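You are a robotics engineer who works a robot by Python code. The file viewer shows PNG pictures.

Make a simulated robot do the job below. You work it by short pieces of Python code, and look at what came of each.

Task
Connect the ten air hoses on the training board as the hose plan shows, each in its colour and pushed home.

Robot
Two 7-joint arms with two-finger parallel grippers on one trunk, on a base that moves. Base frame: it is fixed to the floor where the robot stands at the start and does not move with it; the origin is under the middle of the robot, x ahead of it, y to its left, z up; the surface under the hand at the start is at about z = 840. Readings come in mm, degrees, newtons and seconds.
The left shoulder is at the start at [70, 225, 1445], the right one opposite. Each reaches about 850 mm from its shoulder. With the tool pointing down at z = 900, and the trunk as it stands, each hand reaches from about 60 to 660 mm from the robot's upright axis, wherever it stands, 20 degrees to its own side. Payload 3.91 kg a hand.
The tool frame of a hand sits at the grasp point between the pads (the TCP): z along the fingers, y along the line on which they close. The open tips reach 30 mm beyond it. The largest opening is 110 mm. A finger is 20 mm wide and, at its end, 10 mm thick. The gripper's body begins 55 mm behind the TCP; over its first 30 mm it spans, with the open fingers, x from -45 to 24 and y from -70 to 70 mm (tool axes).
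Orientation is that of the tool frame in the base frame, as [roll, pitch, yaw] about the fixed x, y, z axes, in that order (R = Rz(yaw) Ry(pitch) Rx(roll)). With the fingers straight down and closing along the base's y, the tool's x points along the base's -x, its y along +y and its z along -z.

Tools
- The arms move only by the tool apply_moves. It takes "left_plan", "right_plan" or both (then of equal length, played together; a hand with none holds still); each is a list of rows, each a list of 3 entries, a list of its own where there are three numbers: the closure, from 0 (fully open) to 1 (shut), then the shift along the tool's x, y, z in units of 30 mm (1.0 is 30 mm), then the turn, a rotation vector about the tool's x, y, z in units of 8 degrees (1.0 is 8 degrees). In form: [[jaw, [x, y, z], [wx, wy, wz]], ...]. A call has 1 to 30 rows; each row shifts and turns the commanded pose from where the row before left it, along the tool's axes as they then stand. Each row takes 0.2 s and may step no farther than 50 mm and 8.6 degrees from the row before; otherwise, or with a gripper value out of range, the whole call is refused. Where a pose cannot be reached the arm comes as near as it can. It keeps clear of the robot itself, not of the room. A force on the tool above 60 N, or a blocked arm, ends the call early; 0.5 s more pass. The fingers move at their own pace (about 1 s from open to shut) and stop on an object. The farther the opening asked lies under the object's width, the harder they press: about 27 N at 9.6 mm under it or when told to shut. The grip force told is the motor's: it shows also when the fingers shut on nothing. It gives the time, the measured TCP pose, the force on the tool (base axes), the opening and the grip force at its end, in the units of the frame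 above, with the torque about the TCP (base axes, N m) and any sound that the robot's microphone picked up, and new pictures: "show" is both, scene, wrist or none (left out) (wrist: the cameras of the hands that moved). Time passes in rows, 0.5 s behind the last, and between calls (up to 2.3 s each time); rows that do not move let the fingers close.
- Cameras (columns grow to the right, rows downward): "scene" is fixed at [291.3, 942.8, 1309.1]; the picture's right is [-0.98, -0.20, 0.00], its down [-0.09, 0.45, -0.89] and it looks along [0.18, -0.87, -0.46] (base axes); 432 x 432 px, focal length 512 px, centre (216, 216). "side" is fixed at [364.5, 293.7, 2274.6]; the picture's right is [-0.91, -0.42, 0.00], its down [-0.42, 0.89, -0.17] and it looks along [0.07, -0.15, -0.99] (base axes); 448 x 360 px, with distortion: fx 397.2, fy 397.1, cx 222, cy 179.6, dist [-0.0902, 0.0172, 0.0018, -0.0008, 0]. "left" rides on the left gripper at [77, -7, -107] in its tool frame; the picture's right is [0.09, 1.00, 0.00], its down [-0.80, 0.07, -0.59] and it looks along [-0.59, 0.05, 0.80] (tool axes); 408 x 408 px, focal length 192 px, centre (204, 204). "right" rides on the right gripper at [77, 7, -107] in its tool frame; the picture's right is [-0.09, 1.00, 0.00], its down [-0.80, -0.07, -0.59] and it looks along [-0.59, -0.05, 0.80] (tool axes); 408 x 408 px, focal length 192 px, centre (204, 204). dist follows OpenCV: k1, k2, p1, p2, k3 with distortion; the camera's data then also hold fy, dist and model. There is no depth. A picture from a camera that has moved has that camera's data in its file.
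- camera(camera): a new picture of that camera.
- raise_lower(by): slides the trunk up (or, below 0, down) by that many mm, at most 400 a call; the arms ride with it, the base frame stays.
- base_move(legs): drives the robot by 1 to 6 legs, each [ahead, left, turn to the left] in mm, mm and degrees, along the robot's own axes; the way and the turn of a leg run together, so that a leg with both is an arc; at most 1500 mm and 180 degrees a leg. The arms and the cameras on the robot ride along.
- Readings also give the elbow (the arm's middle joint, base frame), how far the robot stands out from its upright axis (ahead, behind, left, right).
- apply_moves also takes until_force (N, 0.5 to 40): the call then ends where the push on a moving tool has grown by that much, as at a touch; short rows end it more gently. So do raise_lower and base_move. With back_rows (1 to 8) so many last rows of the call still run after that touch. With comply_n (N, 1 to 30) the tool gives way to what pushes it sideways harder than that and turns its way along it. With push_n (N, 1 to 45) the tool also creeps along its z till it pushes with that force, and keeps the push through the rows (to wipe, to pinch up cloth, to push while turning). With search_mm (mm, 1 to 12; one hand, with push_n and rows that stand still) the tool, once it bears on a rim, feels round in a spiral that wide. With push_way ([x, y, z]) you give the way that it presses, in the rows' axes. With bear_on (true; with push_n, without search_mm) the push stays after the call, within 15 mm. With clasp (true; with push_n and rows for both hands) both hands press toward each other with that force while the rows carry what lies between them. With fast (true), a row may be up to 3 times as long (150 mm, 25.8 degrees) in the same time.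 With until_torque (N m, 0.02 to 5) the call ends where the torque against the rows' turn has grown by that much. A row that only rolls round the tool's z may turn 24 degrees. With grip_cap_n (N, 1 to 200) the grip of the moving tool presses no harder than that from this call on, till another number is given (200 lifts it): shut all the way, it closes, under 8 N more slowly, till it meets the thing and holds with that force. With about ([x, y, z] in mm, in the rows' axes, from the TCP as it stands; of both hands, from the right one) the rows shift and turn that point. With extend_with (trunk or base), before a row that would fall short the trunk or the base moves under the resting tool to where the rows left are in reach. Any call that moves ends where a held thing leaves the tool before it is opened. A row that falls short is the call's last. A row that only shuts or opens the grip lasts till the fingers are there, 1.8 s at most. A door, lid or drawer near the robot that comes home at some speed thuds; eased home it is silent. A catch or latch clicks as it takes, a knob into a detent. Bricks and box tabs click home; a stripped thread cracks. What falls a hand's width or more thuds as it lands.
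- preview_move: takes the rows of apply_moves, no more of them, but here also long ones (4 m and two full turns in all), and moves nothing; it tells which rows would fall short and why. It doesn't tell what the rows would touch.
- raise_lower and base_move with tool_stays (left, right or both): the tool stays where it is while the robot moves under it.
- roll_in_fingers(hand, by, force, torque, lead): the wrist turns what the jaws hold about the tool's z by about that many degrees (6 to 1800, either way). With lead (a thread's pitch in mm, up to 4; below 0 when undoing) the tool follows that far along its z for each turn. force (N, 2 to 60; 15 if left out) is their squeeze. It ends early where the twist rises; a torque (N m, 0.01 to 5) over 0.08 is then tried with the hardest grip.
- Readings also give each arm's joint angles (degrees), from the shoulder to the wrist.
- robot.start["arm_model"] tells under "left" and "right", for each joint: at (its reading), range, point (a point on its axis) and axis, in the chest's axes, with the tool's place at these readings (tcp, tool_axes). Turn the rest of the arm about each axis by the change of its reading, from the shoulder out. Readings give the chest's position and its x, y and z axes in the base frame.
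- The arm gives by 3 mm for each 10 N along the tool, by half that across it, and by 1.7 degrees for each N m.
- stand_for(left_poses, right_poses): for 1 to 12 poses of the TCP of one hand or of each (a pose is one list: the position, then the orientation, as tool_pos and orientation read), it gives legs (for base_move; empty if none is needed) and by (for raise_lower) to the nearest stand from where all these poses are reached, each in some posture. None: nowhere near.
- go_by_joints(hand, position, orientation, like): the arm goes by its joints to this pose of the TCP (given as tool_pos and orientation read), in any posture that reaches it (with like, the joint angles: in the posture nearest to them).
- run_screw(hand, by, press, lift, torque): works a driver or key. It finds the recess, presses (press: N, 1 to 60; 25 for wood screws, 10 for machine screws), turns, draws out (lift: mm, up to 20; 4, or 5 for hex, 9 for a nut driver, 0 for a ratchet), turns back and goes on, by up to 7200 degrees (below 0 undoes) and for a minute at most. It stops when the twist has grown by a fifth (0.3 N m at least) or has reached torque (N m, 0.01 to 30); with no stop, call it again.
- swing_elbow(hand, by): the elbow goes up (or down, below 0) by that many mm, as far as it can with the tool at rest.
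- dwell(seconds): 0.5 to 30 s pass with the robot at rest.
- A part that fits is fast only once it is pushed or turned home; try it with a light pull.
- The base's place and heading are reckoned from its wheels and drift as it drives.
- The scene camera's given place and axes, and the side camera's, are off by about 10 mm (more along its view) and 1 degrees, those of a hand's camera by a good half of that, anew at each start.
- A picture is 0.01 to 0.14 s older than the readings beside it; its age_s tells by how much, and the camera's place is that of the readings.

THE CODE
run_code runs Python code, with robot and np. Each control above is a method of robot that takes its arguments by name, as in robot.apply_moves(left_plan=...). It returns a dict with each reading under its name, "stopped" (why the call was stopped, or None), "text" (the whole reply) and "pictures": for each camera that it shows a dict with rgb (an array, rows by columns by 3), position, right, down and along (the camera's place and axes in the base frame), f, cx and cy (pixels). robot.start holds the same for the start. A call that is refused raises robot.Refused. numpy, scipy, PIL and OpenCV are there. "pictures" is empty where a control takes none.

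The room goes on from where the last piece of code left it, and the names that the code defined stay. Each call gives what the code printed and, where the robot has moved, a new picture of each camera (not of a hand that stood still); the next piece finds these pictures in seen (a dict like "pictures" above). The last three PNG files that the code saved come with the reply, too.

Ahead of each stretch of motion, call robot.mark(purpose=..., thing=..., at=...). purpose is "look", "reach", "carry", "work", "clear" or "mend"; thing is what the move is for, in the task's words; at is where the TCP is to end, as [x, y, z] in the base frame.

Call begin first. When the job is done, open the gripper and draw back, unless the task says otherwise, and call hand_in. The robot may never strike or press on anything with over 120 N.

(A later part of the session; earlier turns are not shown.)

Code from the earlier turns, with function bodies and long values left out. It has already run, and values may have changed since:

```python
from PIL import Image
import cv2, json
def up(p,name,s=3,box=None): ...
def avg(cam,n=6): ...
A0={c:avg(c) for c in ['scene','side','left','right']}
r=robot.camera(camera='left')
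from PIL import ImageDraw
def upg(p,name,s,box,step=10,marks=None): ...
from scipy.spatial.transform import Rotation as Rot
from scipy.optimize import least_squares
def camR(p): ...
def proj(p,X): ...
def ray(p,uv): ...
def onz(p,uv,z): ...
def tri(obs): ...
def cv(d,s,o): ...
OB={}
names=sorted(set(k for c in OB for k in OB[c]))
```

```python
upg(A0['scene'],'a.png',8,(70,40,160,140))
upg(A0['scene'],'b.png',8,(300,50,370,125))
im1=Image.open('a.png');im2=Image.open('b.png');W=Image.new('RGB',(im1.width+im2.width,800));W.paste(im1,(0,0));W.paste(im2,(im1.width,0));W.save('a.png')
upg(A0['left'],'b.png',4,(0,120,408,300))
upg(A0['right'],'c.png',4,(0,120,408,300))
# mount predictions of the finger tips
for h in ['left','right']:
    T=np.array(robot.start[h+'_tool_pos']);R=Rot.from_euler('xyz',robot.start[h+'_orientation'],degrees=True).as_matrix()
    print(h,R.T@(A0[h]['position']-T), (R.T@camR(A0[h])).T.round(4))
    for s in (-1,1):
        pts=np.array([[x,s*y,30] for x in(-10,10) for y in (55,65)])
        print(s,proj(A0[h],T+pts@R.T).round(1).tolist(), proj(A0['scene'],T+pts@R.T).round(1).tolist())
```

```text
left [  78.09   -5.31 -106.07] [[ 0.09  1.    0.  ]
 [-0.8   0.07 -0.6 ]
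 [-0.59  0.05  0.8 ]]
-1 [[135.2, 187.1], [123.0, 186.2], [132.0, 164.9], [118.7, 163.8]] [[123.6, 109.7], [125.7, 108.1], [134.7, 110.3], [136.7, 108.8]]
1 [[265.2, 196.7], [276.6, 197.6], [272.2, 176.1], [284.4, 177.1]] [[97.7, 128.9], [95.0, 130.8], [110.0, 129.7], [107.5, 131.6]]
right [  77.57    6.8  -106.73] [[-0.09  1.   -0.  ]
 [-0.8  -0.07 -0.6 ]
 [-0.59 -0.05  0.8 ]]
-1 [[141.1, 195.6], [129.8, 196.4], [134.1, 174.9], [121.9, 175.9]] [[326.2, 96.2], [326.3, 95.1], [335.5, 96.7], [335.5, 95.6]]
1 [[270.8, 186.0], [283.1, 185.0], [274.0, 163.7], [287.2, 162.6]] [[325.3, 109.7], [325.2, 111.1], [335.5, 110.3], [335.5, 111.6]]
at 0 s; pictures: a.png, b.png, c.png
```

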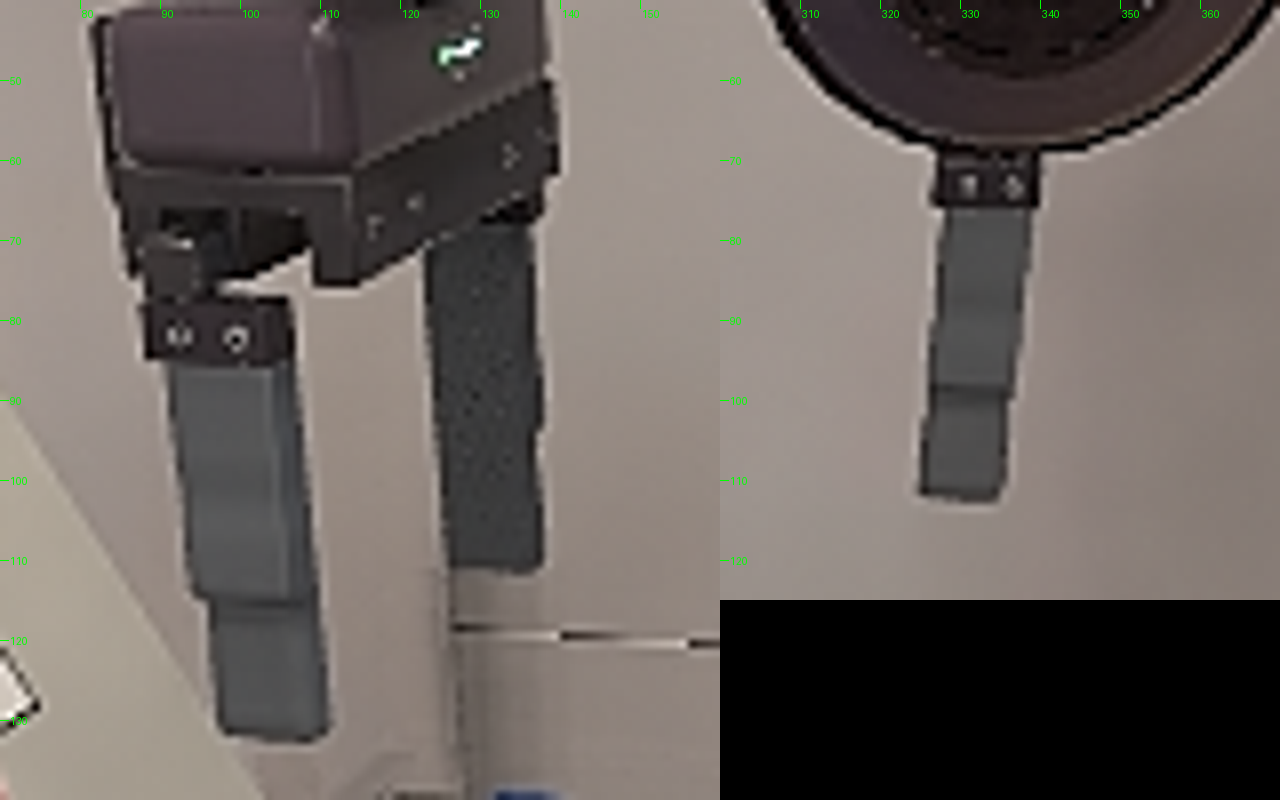

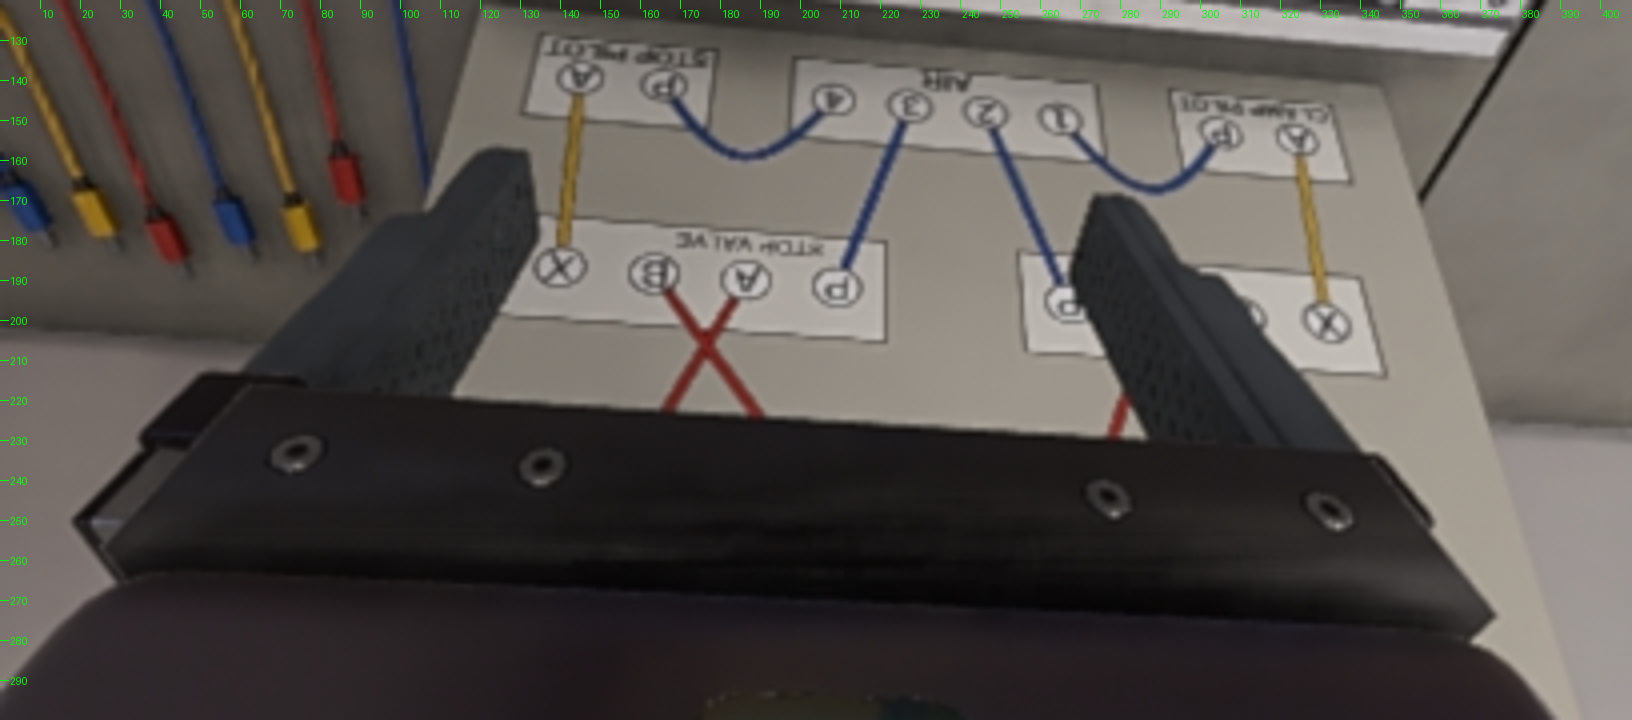

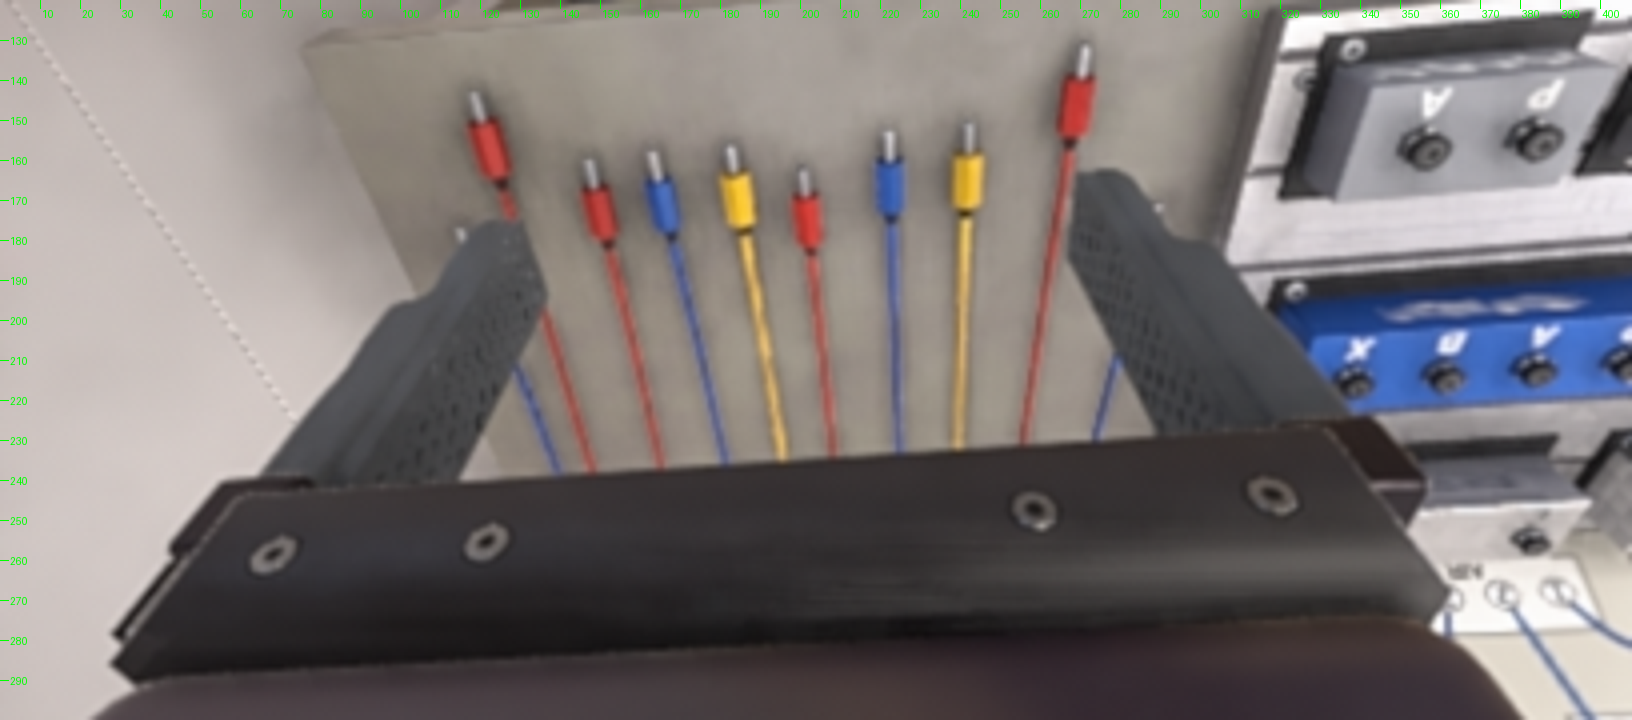

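```python
def pose(r,h): return np.array(r[h+'_tool_pos'],float),Rot.from_euler('xyz',r[h+'_orientation'],degrees=True).as_matrix()
def rv(v): return Rot.from_rotvec(np.radians(v)).as_matrix()
def adj(p,d):
    # d: 3 shift (camera axes, mm), 3 turn (camera axes, deg)
    q=dict(p);R=camR(p);q['position']=np.array(p['position'])+R@d[:3];R2=R@rv(d[3:6]);q['right'],q['down'],q['along']=R2.T;return q
SCREW={'left':[(73.8,233.0),(135.4,236.5),(277.1,244.3),(332.1,247.5)],'right':[(68.2,258.3),(121.5,255.2),(258.5,247.5),(317.8,243.7)]}
TIP={'left':[((10,-55,30),(132.0,157.3)),((10,55,30),(273.3,168.2)),((-10,-55,30),(134.8,179.5)),((-10,55,30),(267.2,189))],
     'right':[((10,-55,30),(131.5,174.5)),((10,55,30),(268.6,162.4)),((-10,-55,30),(137.0,194.5)),((-10,55,30),(266.8,184))]}
STIP=[('left',(0,65,30),(103.3,132.0)),('left',(0,-55,30),(131.7,111.2)),('right',(0,65,30),(330.0,112.2))]
ports=[k for k in names if k[0] not in 'nf']; plugs=[k for k in names if k[0] in 'nf']
X0={}
for k in names:
    o=[(A0[c],OB[c][k]) for c in OB if k in OB[c]]
    X0[k]=tri(o) if len(o)>1 else onz(o[0][0],o[0][1],900 if k in ports else 847)
cams=['scene','side','left','right']
def unpack(x):
    C={c:x[6*i:6*i+6] for i,c in enumerate(cams)}; s=x[24:27]; X={k:x[27+3*i:30+3*i] for i,k in enumerate(names)}; return C,s,X
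blocks=[['CC_R','CC_E','SC_E','SC_R'],['CV_X','CV_B','CV_A','CV_P','SV_P','SV_A','SV_B','SV_X'],['CP_A','CP_P','SP_P','SP_A'],['A1','A2','A3','A4']]
def res(x):
    C,s,X=unpack(x);r=[];Pp={c:adj(A0[c],C[c]) for c in cams}
    for c in cams:
        sg=(8,8,14,.8,.8,.8) if c in('scene','side') else (4,4,6,.6,.6,.6)
        r+=list(C[c]/sg)
        ks=list(OB[c]); r+=list(((proj(Pp[c],np.array([X[k] for k in ks]))-np.array([OB[c][k] for k in ks]))/0.4).ravel())
    for h in('left','right'):
        T,R=pose(robot.start,h)
        S=np.array([[24,y,s[2]] for y in(-s[0],-s[1],s[1],s[0])])
        r+=list(((proj(Pp[h],T+S@R.T)-np.array(SCREW[h]))/0.7).ravel())
        for a,uv in TIP[h]: r+=list((proj(Pp[h],T+R@np.array(a))[0]-uv)/1.0)
    for h,a,uv in STIP:
        T,R=pose(robot.start,h); r+=list((proj(Pp['scene'],T+R@np.array(a))[0]-uv)/0.7)
    zs=np.array([X[k][2] for k in plugs]); r+=list((zs-zs.mean())/0.5); r.append((zs.mean()-847)/5)
    for b in blocks:
        z=np.array([X[k][2] for k in b]); r+=list((z-z.mean())/0.3)
    for b in [blocks[1][4:],blocks[1][:4],blocks[3]]:
        Q=np.array([X[k] for k in b]); r+=list((np.diff(Q,2,axis=0)/0.3).ravel())
    return np.array(r)
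x0=np.concatenate([np.zeros(24),[45,24,-65]]+[X0[k] for k in names])
sol=least_squares(res,x0); C,s,X=unpack(sol.x); print(sol.cost*2,len(sol.fun),len(x0),s)
for c in cams: print(c,C[c])
for k in names: print(k,X[k])
Pp={c:adj(A0[c],C[c]) for c in cams}
print('table corners',onz(Pp['side'],(130+318/7,40+66/7),840),onz(Pp['scene'],(976/3,463/3),840),onz(Pp['right'],(75.5,131.5),840),onz(Pp['side'],(120+757/8,150+1352/8),840),onz(Pp['scene'],(921/3,1228/3),840))
print('plan', tri([(Pp['side'],(55+583/8,110+63/8)),(Pp['scene'],(181/3,226/3))]), tri([(Pp['side'],(55+988/8,110+378/8)),(Pp['scene'],(429/3,609/3))]), tri([(Pp['side'],(55+580/8,110+1207/8)),(Pp['scene'],(122/3,998/3))]))
print('board', tri([(Pp['side'],(120+60/8,150+975/8)),(Pp['scene'],(124/3,1034/3))]), tri([(Pp['side'],(120+735/8,150+1302/8)),(Pp['scene'],(879/3,1150/3))]), tri([(Pp['side'],(120+1146/8,150+370/8)),(Pp['scene'],(934/3,646/3))]))
print('wall line', tri([(Pp['side'],(546/3,91/3)),(Pp['scene'],(381/3,354/3))]))
```

```text
45.05843418018839 309 147 [ 45.22  24.83 -63.11]
scene [  7.05   1.25 -11.36   0.02  -0.51  -0.25]
side [  0.36  -1.83 -10.46   0.5    0.84   0.05]
left [-0.55  4.79  0.05 -0.49 -0.01  0.21]
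right [ 3.57 -0.54 -1.61 -0.66 -0.08  0.36]
A1 [332.9  323.68 892.67]
A2 [332.91 285.61 892.69]
A3 [332.87 247.55 892.69]
A4 [332.79 209.48 892.69]
CC_E [566.34 309.97 905.99]
CC_R [565.9  405.52 905.98]
CP_A [332.57 446.14 896.45]
CP_P [332.72 405.87 896.46]
CV_A [446.38 358.35 900.54]
CV_B [446.24 398.5  900.54]
CV_P [446.52 318.2  900.56]
CV_X [446.08 438.66 900.5 ]
SC_E [566.36 222.74 906.04]
SC_R [566.63 127.99 906.13]
SP_A [333.08  87.29 896.49]
SP_P [332.82 127.34 896.57]
SV_A [446.5  175.35 900.56]
SV_B [446.54 135.36 900.5 ]
SV_P [446.48 215.28 900.63]
SV_X [446.58  95.32 900.43]
f0 [803.88 -12.27 847.26]
f1 [727.99 -45.18 847.25]
f2 [758.97 -76.97 847.28]
f3 [ 757.55 -111.41  847.22]
f4 [ 771.15 -150.66  847.23]
f5 [ 758.45 -181.37  847.27]
f6 [ 758.5  -215.58  847.24]
f7 [ 758.96 -266.95  847.24]
f8 [ 724.15 -308.77  847.28]
f9 [ 787.62 -324.99  847.27]
n0 [398.31  11.01 847.21]
n1 [322.87 -31.08 847.3 ]
n2 [353.18 -76.6  847.39]
n3 [ 353.29 -111.85  847.36]
n4 [ 366.65 -151.03  847.25]
n5 [ 352.66 -182.    847.26]
n6 [ 352.17 -216.82  847.05]
n7 [ 354.04 -247.19  847.39]
n8 [ 318.14 -287.07  847.21]
n9 [ 382.33 -316.16  847.24]
table corners [ 843.38 -354.1   840.  ] [ 272.01 -353.5   840.  ] [ 269.61 -351.87  840.  ] [270.78 508.47 840.  ] [269.68 512.04 840.  ]
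plan [ 788.38   36.7  1102.2 ] [637.61  38.62 845.34] [638.82 457.24 842.62]
board [618.81 489.95 852.94] [289.05 490.89 855.89] [291.01  41.73 855.68]
wall line [ 844.52 -419.1   883.06]
at 0 s; pictures: none, as the robot has not moved
```

```python
AM=robot.start['arm_model']
def _rot(a,t):
    K=np.array([[0,-a[2],a[1]],[a[2],0,-a[0]],[-a[1],a[0],0]]);return np.eye(3)+np.sin(t)*K+(1-np.cos(t))*K@K
MD={h:dict(at=np.array(AM[h]['at']),pt=np.array(AM[h]['point']),ax=np.array([np.array(a)/np.linalg.norm(a) for a in AM[h]['axis']]),tcp=np.array(AM[h]['tcp']),R=np.array(AM[h]['tool_axes']).T,rg=np.array(AM[h]['range'])) for h in AM}
def fk(h,q):
    m=MD[h];R=np.eye(3);t=np.zeros(3);pts=[];axs=[]
    for i in range(7):
        pts.append(R@m['pt'][i]+t);axs.append(R@m['ax'][i])
        Ri=_rot(m['ax'][i],np.radians(q[i]-m['at'][i]));t=t+R@(m['pt'][i]-Ri@m['pt'][i]);R=R@Ri
    return R@m['tcp']+t,R@m['R'],np.array(pts),np.array(axs)
for h in MD:
    T,R,pts,axs=fk(h,np.zeros(7));print(h,T,'\n',R,'\n',np.hstack([pts,axs]))
def ik(h,T,R,q0,it=60,qn=None):
    q=np.array(q0,float);rg=MD[h]['rg'];mid=rg.mean(1);hw=(rg[:,1]-rg[:,0])/2
    for i in range(it):
        t,r,pts,axs=fk(h,q)
        e=np.concatenate([T-t,200*Rot.from_matrix(R@r.T).as_rotvec()])
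        J=np.vstack([np.cross(axs,t-pts).T,200*axs.T])
        g=-((q-mid)/hw)**5*0.05 if i<it-15 else np.zeros(7)
        free=np.ones(7,bool)
        for k in range(3):
            Jf=J*free; Ji=Jf.T@np.linalg.inv(Jf@Jf.T+100*np.eye(6))
            dq=Ji@e+(np.diag(free*1.)-Ji@Jf)@(g*free)
            bad=((q<=rg[:,0]+1e-6)&(dq<0))|((q>=rg[:,1]-1e-6)&(dq>0))
            if not bad.any(): break
            free&=~bad
        dq=np.degrees(dq);dq*=min(1,15/max(1e-9,abs(dq).max()))
        q=np.clip(q+dq,rg[:,0],rg[:,1])
    t,r,pts,axs=fk(h,q)
    return q,np.linalg.norm(T-t)+200*np.linalg.norm(Rot.from_matrix(R@r.T).as_rotvec()),pts
upg(A0['side'],'a.png',5,(230,60,448,320),step=20)
```

```text
left [  68.05  224.91 -849.62] 
 [[-1. -0.  0.]
 [-0.  1. -0.]
 [-0. -0. -1.]] 
 [[  65.6   155.      0.4     0.     -1.      0.  ]
 [  65.6   225.      0.4     1.      0.      0.  ]
 [  65.84  225.07  -89.63   -0.      0.      1.  ]
 [  86.47  225.04 -299.56    0.     -1.      0.  ]
 [  67.37  224.97 -584.63    1.      0.      0.  ]
 [  67.53  224.95 -659.62    0.     -1.      0.  ]
 [  67.69  224.94 -714.62   -0.      0.      1.  ]]
right [  68.23 -225.07 -849.51] 
 [[-1.  0.  0.]
 [ 0.  1. -0.]
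 [-0. -0. -1.]] 
 [[  65.6  -155.      0.4     0.     -1.      0.  ]
 [  65.6  -225.      0.4    -1.      0.     -0.  ]
 [  65.88 -224.93  -89.54    0.     -0.     -1.  ]
 [  86.53 -225.05 -299.51   -0.     -1.      0.  ]
 [  67.36 -225.05 -584.51   -1.      0.     -0.  ]
 [  67.61 -225.02 -659.51   -0.     -1.      0.  ]
 [  67.8  -225.04 -714.51    0.     -0.     -1.  ]]
at 0 s; pictures: a.png
```

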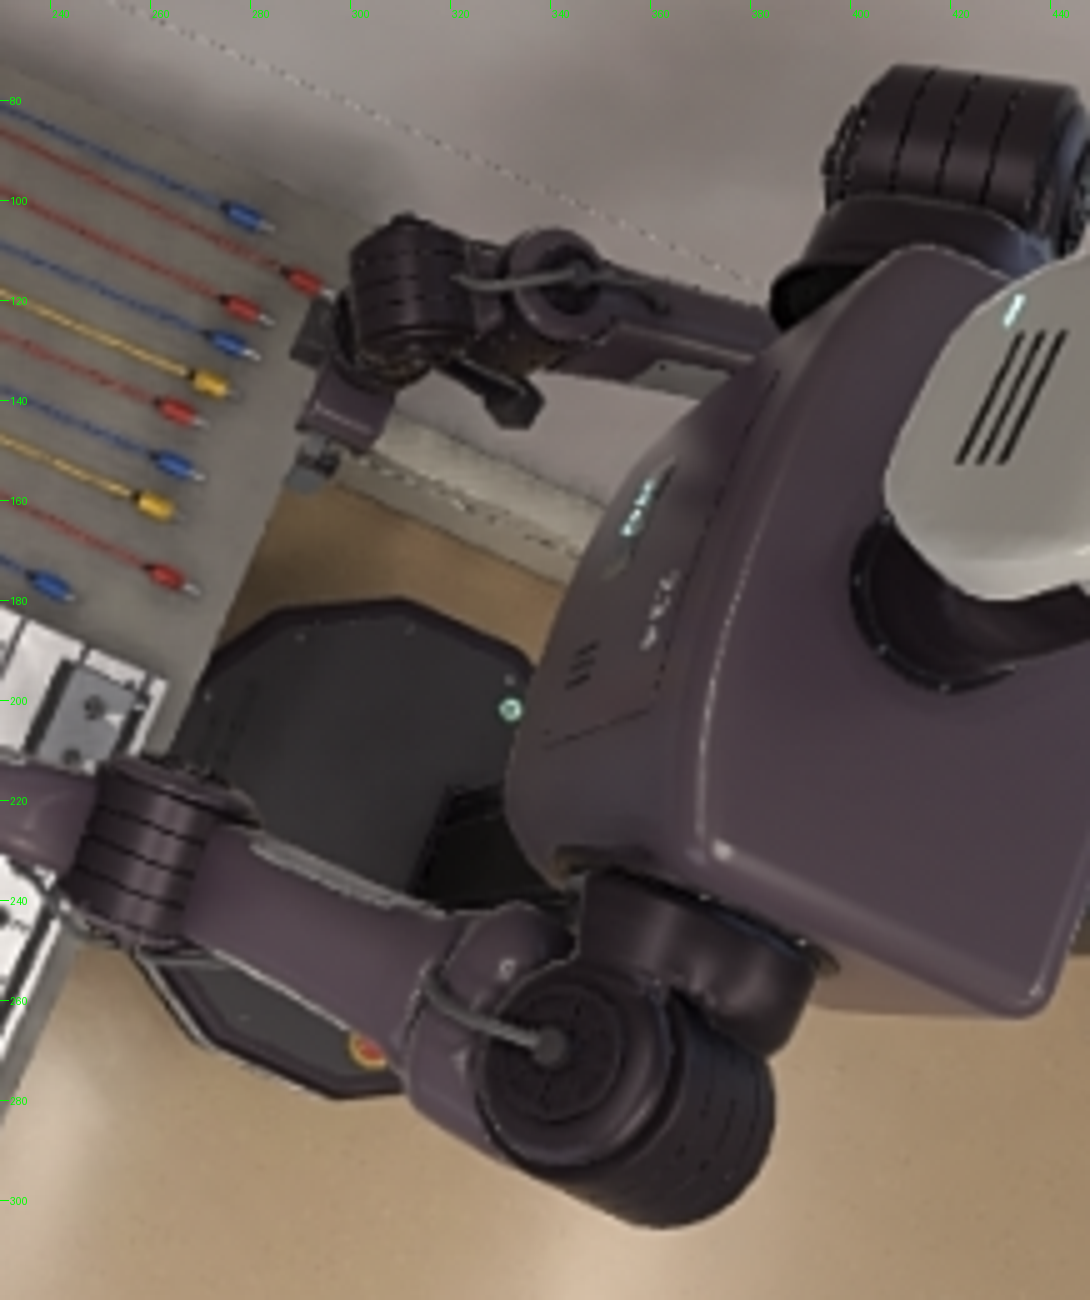

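```python
import time
def Rz(a): return rv([0,0,a])
def Ry(a): return rv([0,a,0])
R0=np.diag([-1.,1,-1])
GZ=24.0
def Rpick(phi,yaw=0):   # yaw=0: stem points to -x (near plug); camera on the upper side
    return Rz(yaw)@Ry(phi)@R0
def Rins(alpha,yaw=0):  # yaw=0: hand leans toward the robot, camera under it
    return Rz(yaw)@Ry(-alpha)@R0
print(Rpick(55)[:,2],Rpick(55)[:,0],Rins(35)[:,2],Rins(35)[:,0])
rng=np.random.default_rng(0)
def feas(h,G,R,base,n=6,q0=None):
    T=np.array(G)-GZ*R[:,2]
    B=Rz(base[3] if len(base)>3 else 0); Tc=B.T@(T-np.array(base[:3]));Rc=B.T@R
    best=None;rg=MD[h]['rg']
    for i in range(n):
        q=q0 if (i==0 and q0 is not None) else np.array([rng.uniform(0,70),rng.uniform(-10,60),rng.uniform(-90,60),rng.uniform(30,110),rng.uniform(-40,40),rng.uniform(-90,0),rng.uniform(-150,150)])
        q,e,pts=ik(h,Tc,Rc,q,it=40)
        mg=np.minimum(q-rg[:,0],rg[:,1]-q).min()
        sc=-e if e>1 else mg
        if best is None or sc>best[0]: best=(sc,q,pts@B.T+np.array(base[:3]))
    return best
t0=time.time()
for h in ['left','right']:
  for phi in (45,55):
    for z in (1445,1350,1250):
        row=[]
        for dy in (200,100,0,-100,-200,-300,-400,-500):
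            y=dy+(225 if h=='left' else -225) if h=='left' else -225-dy
            row.append(feas(h,(353,y,847),Rpick(phi),(20,0,z),n=4)[0])
        if h=='left': print(h,'near',phi,z,np.round(row))
  break
for phi in (45,55):
    for z in (1445,1350,1250,1150):
        row=[feas('right',(760,-225-dy,847),Rpick(phi,180),(20,0,z),n=6)[0] for dy in (300,200,100,0,-100,-200,-300,-400,-500)]
        print('right far',phi,z,np.round(row))
print(time.time()-t0)
```

```text
[-0.82  0.   -0.57] [-0.57  0.    0.82] [ 0.57  0.   -0.82] [-0.82  0.   -0.57]
left near 45 1445 [ -36.    5.   12.    1.    9.  -27. -124. -216.]
left near 45 1350 [   0.  -44.    2.  -77.    4.  -26.  -77. -214.]
left near 45 1250 [   4.    5.    2.    3. -142. -111.  -49. -200.]
left near 55 1445 [ -20.   11.    4.    9.  -20.  -60. -134. -246.]
left near 55 1350 [ -10.  -17. -110.  -98.  -19.  -54. -127. -213.]
left near 55 1250 [   2.  -24.    0.  -32.    2.    0. -130. -140.]
right far 45 1445 [ -94.  -61.  -37.  -31.  -37.  -61.  -96. -165. -286.]
right far 45 1350 [ -41.    5.   34.   39.   34.    5.  -44. -100. -172.]
right far 45 1250 [  22.   46.   57.   56.   45.   29.    8.  -58. -138.]
right far 45 1150 [  38.   47.   48.   45.   45.   34.   16.  -31. -113.]
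right far 55 1445 [ -97.  -62.  -43.  -30.  -41.  -64. -100. -166. -283.]
right far 55 1350 [ -37.   14.   37.   42.   35.   14.  -40. -122. -170.]
right far 55 1250 [  26.   52.   62.   39.   48.   33.   12.  -49. -129.]
right far 55 1150 [  47.   44.   51.   61.   54.   37.   12.  -16. -101.]
35.01002025604248
at 0 s; pictures: none, as the robot has not moved
```

```python
def scan(base,verbose=False):
    out=[]
    items=[('right',k,X[k],Rpick(55,180)) for k in('f1','f4','f7','f9')]
    items+=[('right',k,X[k]+[0,0,14],Rins(35,ps)) for k,ps in(('CC_R',35),('CC_E',35),('SC_R',20),('CV_X',20),('A1',20),('A2',20),('SP_A',0),('SP_P',0),('SV_P',0))]
    items+=[('left',k,X[k]+[0,0,14],Rins(35,ps)) for k,ps in(('CV_B',0),('CP_A',0),('CP_P',0),('CV_P',0),('SV_B',-20),('SV_X',-20),('A4',-20),('A3',-20))]
    items+=[('left','hang',np.array([520,20,930]),Rins(35,-30))]
    for h,k,G,R in items:
        sg=1 if h=='left' else -1
        q0=np.array([20,20,-20*1,100,0,-60,(-140 if k[0]=='f' else 0)])
        b=feas(h,G,R,base,n=3,q0=q0); out.append((k,round(b[0])))
        if verbose: print(h,k,round(b[0]),b[1].round(),b[2][3].round())
    return out
t0=time.time()
for base in [(0,170,1280),(-40,150,1230),(0,120,1300)]:
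    print(base,scan(base,base==(0,170,1280)))
print(time.time()-t0)
```

```text
right f1 58 [ 53.  35. -82.  65.  -3. -31. -95.] [ 274. -210. 1129.]
right f4 33 [  38.   24.  -30.   46.  -12.  -19. -139.] [ 253. -169. 1074.]
right f7 34 [  65.   38. -106.   36.    1.    3.  -77.] [ 287. -226. 1170.]
right f9 -25 [  60.   24. -103.    2.    0.   22.  -77.] [ 308. -160. 1138.]
right CC_R 2 [ 33. -21. -44.  61.  -1. -65.  16.] [ 227.   67. 1058.]
right CC_E 11 [ 22. -12. -35.  81.  -6. -71.  10.] [ 193.   18. 1018.]
right SC_R 25 [ 11.   2. -20. 101. -22. -75.  24.] [144. -61. 990.]
right CV_X 6 [ 38. -17. -72.  72. -12. -78.  69.] [ 243.   50. 1061.]
right A1 25 [ 31.   7. -84. 109.  -9. -90.  76.] [ 224.  -74. 1025.]
right A2 26 [ 30.  15. -82. 115. -12. -89.  78.] [ 216. -111. 1026.]
right SP_A 7 [ 20.  47. -69. 137. -25. -88. 100.] [ 147. -262. 1078.]
right SP_P 13 [  60.   29. -123.  131.   60.  -97.   58.] [ 293. -187. 1135.]
right SV_P 23 [ 26.  14. -61. 108. -28. -92.  89.] [ 206. -111. 1020.]
left CV_B 17 [ -8.  39.  -6. 127. -59. -63.  88.] [  52.  582. 1045.]
left CP_A 1 [-40.  -9.  29. 143. -54. -58.  32.] [-111.  358. 1040.]
left CP_P -7 [-48.  13.   7. 144. -18. -59.  27.] [-140.  462. 1071.]
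left CV_P 19 [ -8.  17. -35. 125.  56. -75. -19.] [ 44. 471. 990.]
left SV_B 31 [  9.  12. -56. 113.  35. -79.   3.] [126. 442. 989.]
left SV_X 34 [ 17.  11. -61. 109.  22. -81.  22.] [161. 437. 998.]
left A4 10 [ 30.  42. -70. 134. -60. -75. 120.] [ 192.  580. 1080.]
left A3 6 [-38.  -1. -36. 138.  48. -59. -50.] [-107.  379. 1035.]
left hang 19 [ 25.  -4. -47.  89. -16. -75.  36.] [ 204.  358. 1016.]
(0, 170, 1280) [('f1', 58), ('f4', 33), ('f7', 34), ('f9', -25), ('CC_R', 2), ('CC_E', 11), ('SC_R', 25), ('CV_X', 6), ('A1', 25), ('A2', 26), ('SP_A', 7), ('SP_P', 13), ('SV_P', 23), ('CV_B', 17), ('CP_A', 1), ('CP_P', -7), ('CV_P', 19), ('SV_B', 31), ('SV_X', 34), ('A4', 10), ('A3', 6), ('hang', 19)]
(-40, 150, 1230) [('f1', 46), ('f4', 38), ('f7', 29), ('f9', -33), ('CC_R', 2), ('CC_E', 5), ('SC_R', 20), ('CV_X', -3), ('A1', 21), ('A2', 21), ('SP_A', 10), ('SP_P', 12), ('SV_P', 19), ('CV_B', 16), ('CP_A', 1), ('CP_P', 0), ('CV_P', 19), ('SV_B', 29), ('SV_X', 29), ('A4', 6), ('A3', 4), ('hang', 18)]
(0, 120, 1300) [('f1', 39), ('f4', 42), ('f7', 37), ('f9', -19), ('CC_R', -6), ('CC_E', 7), ('SC_R', 33), ('CV_X', -19), ('A1', 21), ('A2', 26), ('SP_A', 16), ('SP_P', 18), ('SV_P', 25), ('CV_B', 20), ('CP_A', 9), ('CP_P', 5), ('CV_P', 19), ('SV_B', 28), ('SV_X', 32), ('A4', 7), ('A3', 4), ('hang', 25)]
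11.125537157058716
at 0 s; pictures: none, as the robot has not moved
```

```python
def scan2(base,items,verbose=False):
    out=[]
    for h,k,G,R,q0 in items:
        b=feas(h,G,R,base,n=3,q0=np.array(q0,float)); out.append((k,round(b[0])))
        if verbose: print(h,k,round(b[0]),b[1].round(),b[2][3].round())
    return out
qp=[50,30,-70,60,0,-20,-110];qi=[25,5,-50,90,0,-70,-20];ql=[-10,15,-20,120,0,-70,20]
U=np.array([0,0,14])
itA=[('right',k,X[k],Rpick(55,180),qp) for k in('f1','f2','f3','f4')]+[('right','f0',X['f0'],Rpick(55,195),qp)]
itA+=[('right',k,X[k]+U,Rins(35,80),qi) for k in('CV_X','CC_R','CC_E','A1','CV_P')]
itA+=[('left',k,X[k]+U,Rins(35,ps),ql) for k,ps in(('CP_A',-30),('CV_B',0),('CV_A',0),('CP_P',0),('A2',0))]
itA+=[('left','hang',np.array([480,120,980]),Rins(35,-60),ql),('right','hang',np.array([520,20,1270]),Rpick(20,240),qp),('right','hang2',np.array([600,50,1300]),Rpick(55,180),qp)]
for base in [(0,170,1320),(0,120,1320),(0,150,1400),(-30,150,1280)]:
    print(base,scan2(base,itA,base==(0,170,1320)))
```

```text
right f1 52 [  45.   29.  -73.   57.    1.  -26. -106.] [ 263. -184. 1133.]
right f2 43 [  51.   26.  -77.   45.   -2.  -19. -101.] [ 284. -169. 1148.]
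right f3 42 [ 52.  29. -81.  44.  -2. -15. -97.] [ 283. -184. 1157.]
right f4 32 [  51.   26.  -71.   34.   -5.   -8. -106.] [ 285. -172. 1152.]
right f0 -8 [  59.    1. -100.    2.   -2.   12.  -88.] [ 321.  -42. 1162.]
right CV_X 12 [ 42. -11. -58.  61. -54. -39.  37.] [ 270.   21. 1114.]
right CC_R 3 [ 66. -20. -68.  21. -54.  -8.  34.] [ 320.   67. 1215.]
right CC_E 4 [ 34. -19.  -4.  54. -54. -67. -13.] [ 242.   46. 1099.]
right A1 9 [-11. -14. -26. 103. -51. -74.  -7.] [  27.   26. 1033.]
right CV_P 15 [ 26.  -0. -37.  81. -69. -49.  31.] [ 214.  -41. 1059.]
left CP_A 12 [-36.  15.  32. 129. -72. -34.  35.] [ -89.  485. 1079.]
left CV_B 19 [-23.   9.   0. 125. -13. -66.  20.] [ -29.  444. 1039.]
left CV_A 21 [ -6.  44. -25. 123. -29. -65.  75.] [  63.  596. 1097.]
left CP_P 5 [-49.  -9.   6. 139.  -9. -54.  -2.] [-145.  350. 1110.]
left A2 12 [  44.   48. -116.  132.   58.  -78.   49.] [ 207.  607. 1161.]
left hang 6 [ 31.  15. -35. 100. -78. -47.  64.] [ 230.  460. 1077.]
right hang 5 [ 130.   42. -105.   94.  -79.   33.  -94.] [ 248. -243. 1468.]
right hang2 12 [  43.    5.  -20.  116.    1. -103. -160.] [ 284.  -72. 1114.]
(0, 170, 1320) [('f1', 52), ('f2', 43), ('f3', 42), ('f4', 32), ('f0', -8), ('CV_X', 12), ('CC_R', 3), ('CC_E', 4), ('A1', 9), ('CV_P', 15), ('CP_A', 12), ('CV_B', 19), ('CV_A', 21), ('CP_P', 5), ('A2', 12), ('hang', 6), ('hang', 5), ('hang2', 12)]
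(0, 120, 1320) [('f1', 47), ('f2', 43), ('f3', 44), ('f4', 36), ('f0', -10), ('CV_X', 2), ('CC_R', -27), ('CC_E', 17), ('A1', 21), ('CV_P', 3), ('CP_A', 16), ('CV_B', 21), ('CV_A', 21), ('CP_P', 8), ('A2', 8), ('hang', 0), ('hang', 6), ('hang2', 11)]
(0, 150, 1400) [('f1', 25), ('f2', -15), ('f3', -14), ('f4', -29), ('f0', -56), ('CV_X', 2), ('CC_R', -64), ('CC_E', 14), ('A1', 22), ('CV_P', 7), ('CP_A', 26), ('CV_B', 32), ('CV_A', 32), ('CP_P', 20), ('A2', 24), ('hang', 12), ('hang', 6), ('hang2', 19)]
(-30, 150, 1280) [('f1', 49), ('f2', 40), ('f3', 40), ('f4', 30), ('f0', -16), ('CV_X', 6), ('CC_R', -9), ('CC_E', 20), ('A1', 0), ('CV_P', 4), ('CP_A', 10), ('CV_B', 20), ('CV_A', 21), ('CP_P', 4), ('A2', 7), ('hang', 12), ('hang', 5), ('hang2', 6)]
at 0 s; pictures: none, as the robot has not moved
```

```python
itB=[('right',k,X[k],Rpick(55,180),qp) for k in('f1','f4','f7','f9')]+[('right','f0',X['f0'],Rpick(55,195),qp)]
itB+=[('right',k,X[k]+U,Rins(35,75),qi) for k in('CV_X','CC_R','CC_E','A1','CV_P','SV_P','SC_R','SV_X','SP_P')]
itB+=[('left',k,X[k]+U,Rins(35,ps),ql) for k,ps in(('CP_A',-10),('CV_B',0),('CP_P',0),('A2',0),('A4',-10),('SV_B',-10),('SP_A',-10))]
itB+=[('left','hang',np.array([450,200,980]),Rins(35,-45),ql),('right','hang',np.array([520,80,1250]),Rpick(10,245),qp)]
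for base in [(0,140,1290,20),(-20,120,1290,25),(0,110,1320,20),(-30,100,1300,30)]:
    print(base,scan2(base,itB,base==(0,140,1290,20)))
```

```text
right f1 61 [ 31.  59. -64.  83.   4. -37. -93.] [ 314. -248. 1148.]
right f4 67 [ 33.  62. -63.  69.  -0. -21. -91.] [ 313. -259. 1165.]
right f7 59 [ 29.  69. -64.  61.   2.  -6. -87.] [ 296. -283. 1186.]
right f9 37 [ 35.  62. -64.  39.  -2.   8. -92.] [ 318. -256. 1167.]
right f0 59 [  43.   49.  -67.   61.   -5.  -14. -101.] [ 352. -200. 1142.]
right CV_X 28 [  91.    9. -119.   87.  -29.  -11.  111.] [ 429.   28. 1287.]
right CC_R 14 [ 33.  -9.  -9.  66. -52. -64.  11.] [ 287.   61. 1054.]
right CC_E 27 [ 53.  31. -60.  82. -57. -20.  62.] [ 393. -105. 1140.]
right A1 14 [-21.  -9. -25. 120. -18. -75. -19.] [  39.  -26. 1008.]
right CV_P 0 [  0. -23.   2. 104. -57. -81.  -3.] [ 120.   67. 1014.]
right SV_P 25 [  87.   55. -117.  119.  -28.  -16.   86.] [ 394. -206. 1271.]
right SC_R 28 [ 40.  59. -50.  98. -56.  -6.  56.] [ 334. -245. 1172.]
right SV_X 11 [ -9.  46.   1. 121. -73. -22.  49.] [ 202. -257. 1082.]
right SP_P 7 [-28.  29.   5. 137. -74. -39.  45.] [  93. -224. 1050.]
left CP_A 17 [-13.  32.   0. 127. -66. -48.  60.] [-106.  509. 1037.]
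left CV_B 25 [ -4.   2. -12. 114. -20. -74.  13.] [-19. 379. 990.]
left CP_P 13 [-16.  30. -11. 131. -46. -62.  58.] [-116.  494. 1034.]
left A2 15 [ 24.  40. -65. 129. -40. -74.  95.] [  23.  577. 1072.]
left A4 20 [ 28.  29. -72. 124. -42. -76.  92.] [  64.  541. 1054.]
left SV_B 28 [ 23.   5. -65. 101. -11. -78.  50.] [ 100.  427. 1018.]
left SP_A 29 [ 30.   8. -84. 111. -28. -86.  87.] [ 122.  446. 1033.]
left hang 27 [ 71.  26. -83. 107. -57. -22.  93.] [ 195.  570. 1203.]
right hang 1 [ 150.   45. -126.  101.  -83.   40.  -86.] [ 321. -195. 1479.]
(0, 140, 1290, 20) [('f1', 61), ('f4', 67), ('f7', 59), ('f9', 37), ('f0', 59), ('CV_X', 28), ('CC_R', 14), ('CC_E', 27), ('A1', 14), ('CV_P', 0), ('SV_P', 25), ('SC_R', 28), ('SV_X', 11), ('SP_P', 7), ('CP_A', 17), ('CV_B', 25), ('CP_P', 13), ('A2', 15), ('A4', 20), ('SV_B', 28), ('SP_A', 29), ('hang', 27), ('hang', 1)]
(-20, 120, 1290, 25) [('f1', 62), ('f4', 66), ('f7', 59), ('f9', 37), ('f0', 57), ('CV_X', 28), ('CC_R', 9), ('CC_E', 37), ('A1', 16), ('CV_P', 37), ('SV_P', 8), ('SC_R', 14), ('SV_X', 9), ('SP_P', 8), ('CP_A', 24), ('CV_B', 22), ('CP_P', 19), ('A2', 19), ('A4', 25), ('SV_B', 25), ('SP_A', 30), ('hang', -7), ('hang', 0)]
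(0, 110, 1320, 20) [('f1', 67), ('f4', 62), ('f7', 56), ('f9', 35), ('f0', 52), ('CV_X', 29), ('CC_R', 28), ('CC_E', 39), ('A1', 18), ('CV_P', 30), ('SV_P', 34), ('SC_R', 0), ('SV_X', 26), ('SP_P', 11), ('CP_A', 21), ('CV_B', 36), ('CP_P', 18), ('A2', 17), ('A4', 21), ('SV_B', 35), ('SP_A', 33), ('hang', -1), ('hang', 2)]
(-30, 100, 1300, 30) [('f1', 63), ('f4', 66), ('f7', 59), ('f9', 38), ('f0', 57), ('CV_X', 13), ('CC_R', 11), ('CC_E', 5), ('A1', 29), ('CV_P', 21), ('SV_P', 22), ('SC_R', 0), ('SV_X', 22), ('SP_P', 9), ('CP_A', 23), ('CV_B', 20), ('CP_P', 27), ('A2', 27), ('A4', 27), ('SV_B', 18), ('SP_A', 29), ('hang', 9), ('hang', 0)]
at 0 s; pictures: none, as the robot has not moved
```

```python
from scipy.spatial.transform import Slerp
from scipy.interpolate import CubicSpline
ST={'r':robot.start}
KEYS=['tool_pos','orientation','force','ft_torque','gripper_width','gripper_force','joint angles','elbow']
def rep(r,hs=('left','right')):
    ST['r']=r
    print('t',r['t'],'stopped',r['stopped'],'chest',r.get('chest position'))
    for h in hs: print(h,*[f"{k.split('_')[-1][:6]}={r.get(h+'_'+k)}" for k in KEYS])
    for l in r['text'].split('\n'):
        if not l.startswith(('left_','right_','t:','trunk travel','robot x','stands out','chest')): print('  |',l)
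def cur(h): return pose(ST['r'],h)
def jaw(w): return float(np.clip(1-w/110.,0,1))
def torows(T,R,poses,jaws):
    rows=[]
    for (t,r),j in zip(poses,jaws):
        d=R.T@(t-T);w=np.degrees(Rot.from_matrix(R.T@r).as_rotvec())
        rows.append([float(j),[float(v) for v in d/30],[float(v) for v in w/8]]);T,R=t,r
    return rows
def dense(wps,n=400):
    Ts=np.array([w[0] for w in wps],float);Rs=Rot.from_matrix(np.array([w[1] for w in wps]))
    seg=[max(np.linalg.norm(Ts[i+1]-Ts[i])/48,np.degrees((Rs[i].inv()*Rs[i+1]).magnitude())/8.3,1e-3) for i in range(len(wps)-1)]
    u=np.concatenate([[0],np.cumsum(seg)])
    from scipy.interpolate import PchipInterpolator
    f=PchipInterpolator(u,Ts) if len(wps)>2 else (lambda s: Ts[0]+np.outer(s/u[-1],Ts[1]-Ts[0]))
    s=np.linspace(0,u[-1],n);s[-1]=u[-1];P_=f(s);Q=Slerp(u,Rs)(s)
    c=np.maximum(np.linalg.norm(np.diff(P_,axis=0),axis=1)/48,np.degrees((Q[:-1].inv()*Q[1:]).magnitude())/8.3)+1e-9
    return P_,Q,np.concatenate([[0],np.cumsum(c)])
def prof(n,ramp):
    v=np.minimum(1,np.minimum(np.arange(1,n+1),np.arange(n,0,-1))/(ramp+1.)); return v
def nrows(L,ramp=2,speed=1.):
    n=1
    while prof(n,ramp).sum()*speed<L: n+=1
    return n
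def path(wps,n=None,ramp=2,speed=1.):
    P_,Q,c=dense(wps);n=n or nrows(c[-1],ramp,speed)
    v=prof(n,ramp);s=np.minimum(np.cumsum(v)/v.sum()*c[-1],c[-1])
    return [(np.array([np.interp(x,c,P_[:,k]) for k in range(3)]),r) for x,r in zip(s,Slerp(c,Q)(s).as_matrix())]
JW={'left':0.,'right':0.}
def plan(moves,n=None,ramp=2,speed=1.):
    # moves: hand -> (waypoints, jaw or None)
    W={h:[cur(h)]+list(m[0]) for h,m in moves.items()}
    n=n or max(nrows(dense(w)[2][-1],ramp,speed) for w in W.values())
    out={}
    for h,m in moves.items():
        j=JW[h] if m[1] is None else m[1]
        out[h+'_plan']=torows(*cur(h),path(W[h],n,ramp),[j]*n)
    return out
def run(pl,quiet=False,**kw):
    n=len(next(iter(pl.values())));r=None
    for i in range(0,n,30):
        r=robot.apply_moves(**{k:v[i:i+30] for k,v in pl.items()},**kw);ST['r']=r
        if r['stopped']: break
    for k,v in pl.items(): JW[k[:-5]]=v[-1][0]
    if not quiet: rep(r,[k[:-5] for k in pl])
    return r
def prev(pl):
    r=robot.preview_move(**{k:v[:30] for k,v in pl.items()});print(len(next(iter(pl.values()))),'rows:',r['text']);return r
robot.mark(purpose='reach',thing='air hoses and training board',at=[300,75,1059])
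r=robot.base_move(legs=[[-12,118,20]]);rep(r);print(r['robot x, y, heading'],r['chest axes'])
```

```text
t 2.1 stopped None chest [-28.6, 115.8, 1444.4]
left pos=[481.3, 495.6, 1099.1] orient=[-180.0, 0.0, -160.1] force=[0.8, 0.0, 0.7] torque=[0.0, -0.04, -0.03] width=109.9 force=0.1 joint =[39.1, -6.7, 12.1, 64.9, -46.2, -107.9, 39.5] elbow=[157.9, 387.0, 1225.0]
right pos=[271.1, 73.2, 1059.1] orient=[180.0, -0.1, -160.3] force=[0.1, 1.3, -0.4] torque=[-0.01, -0.02, -0.01] width=110.2 force=0.1 joint =[-30.8, 5.8, -15.1, 135.7, -11.5, -104.7, 27.0] elbow=[-11.7, -144.6, 1179.0]
[-30.5, 112.1, 19.8] [[0.9407, 0.3391, -0.0029], [-0.3391, 0.9407, -0.0009], [0.0024, 0.0018, 1.0]]
at 2 s; pictures: scene, right, left, side
```

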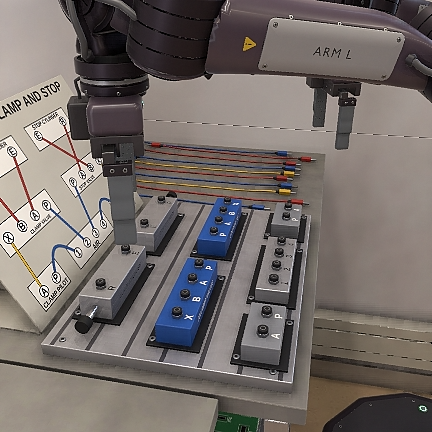

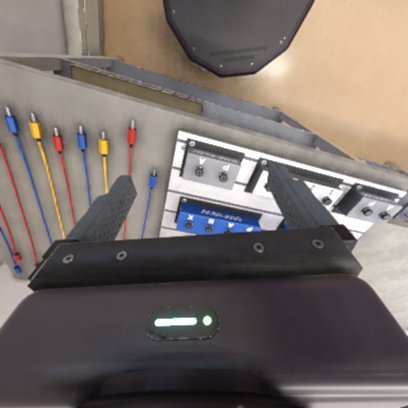

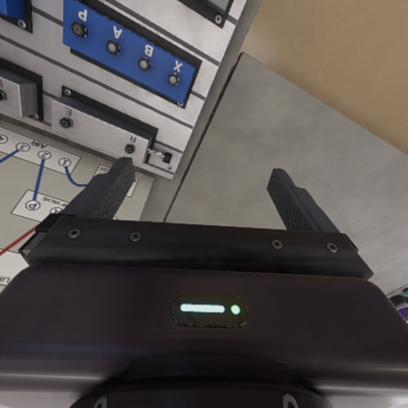

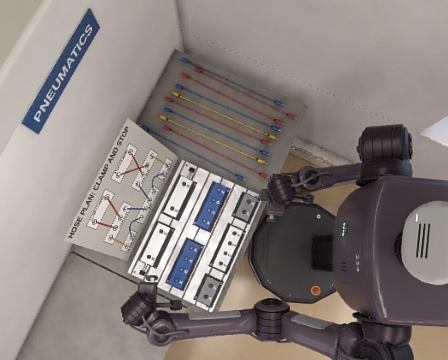

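```python
A1={c:avg(c) for c in ['scene','side','left','right']}; S1=ST['r']
for h in ('left','right'):
    T,R=cur(h); print(h,R.T@(A1[h]['position']-T))
Pq={c:adj(A1[c],C[c]) for c in cams}
# rectified plan
def rect(p,o,ex,ey,w,h,s=2):
    gx,gy=np.meshgrid(np.arange(int(w*s))/s,np.arange(int(h*s))/s)
    uv=proj(p,o+gx.reshape(-1,1)*ex+gy.reshape(-1,1)*ey)-0.5
    return cv2.remap(p['rgb'],uv[:,0].reshape(gx.shape).astype(np.float32),uv[:,1].reshape(gx.shape).astype(np.float32),cv2.INTER_CUBIC)
o=np.array([788,460,1102.]);ey=np.array([-150,0,-258.]);ey/=np.linalg.norm(ey)
Image.fromarray(np.vstack([rect(Pq['side'],o,np.array([0,-1,0]),ey,425,300),rect(Pp['scene'],o,np.array([0,-1,0]),ey,425,300)])).save('a.png')
mk=lambda p:[tuple(u) for u in proj(p,np.array([X[k] for k in names]))]
upg(A1['left'],'b.png',6,(0,0,220,170),marks=mk(Pq['left']))
upg(A1['right'],'c.png',4,(0,90,408,290),marks=mk(Pq['right']))
```

```text
left [  77.49   -5.77 -105.4 ]
right [  77.63    5.32 -107.16]
at 2 s; pictures: a.png, b.png, c.png
```

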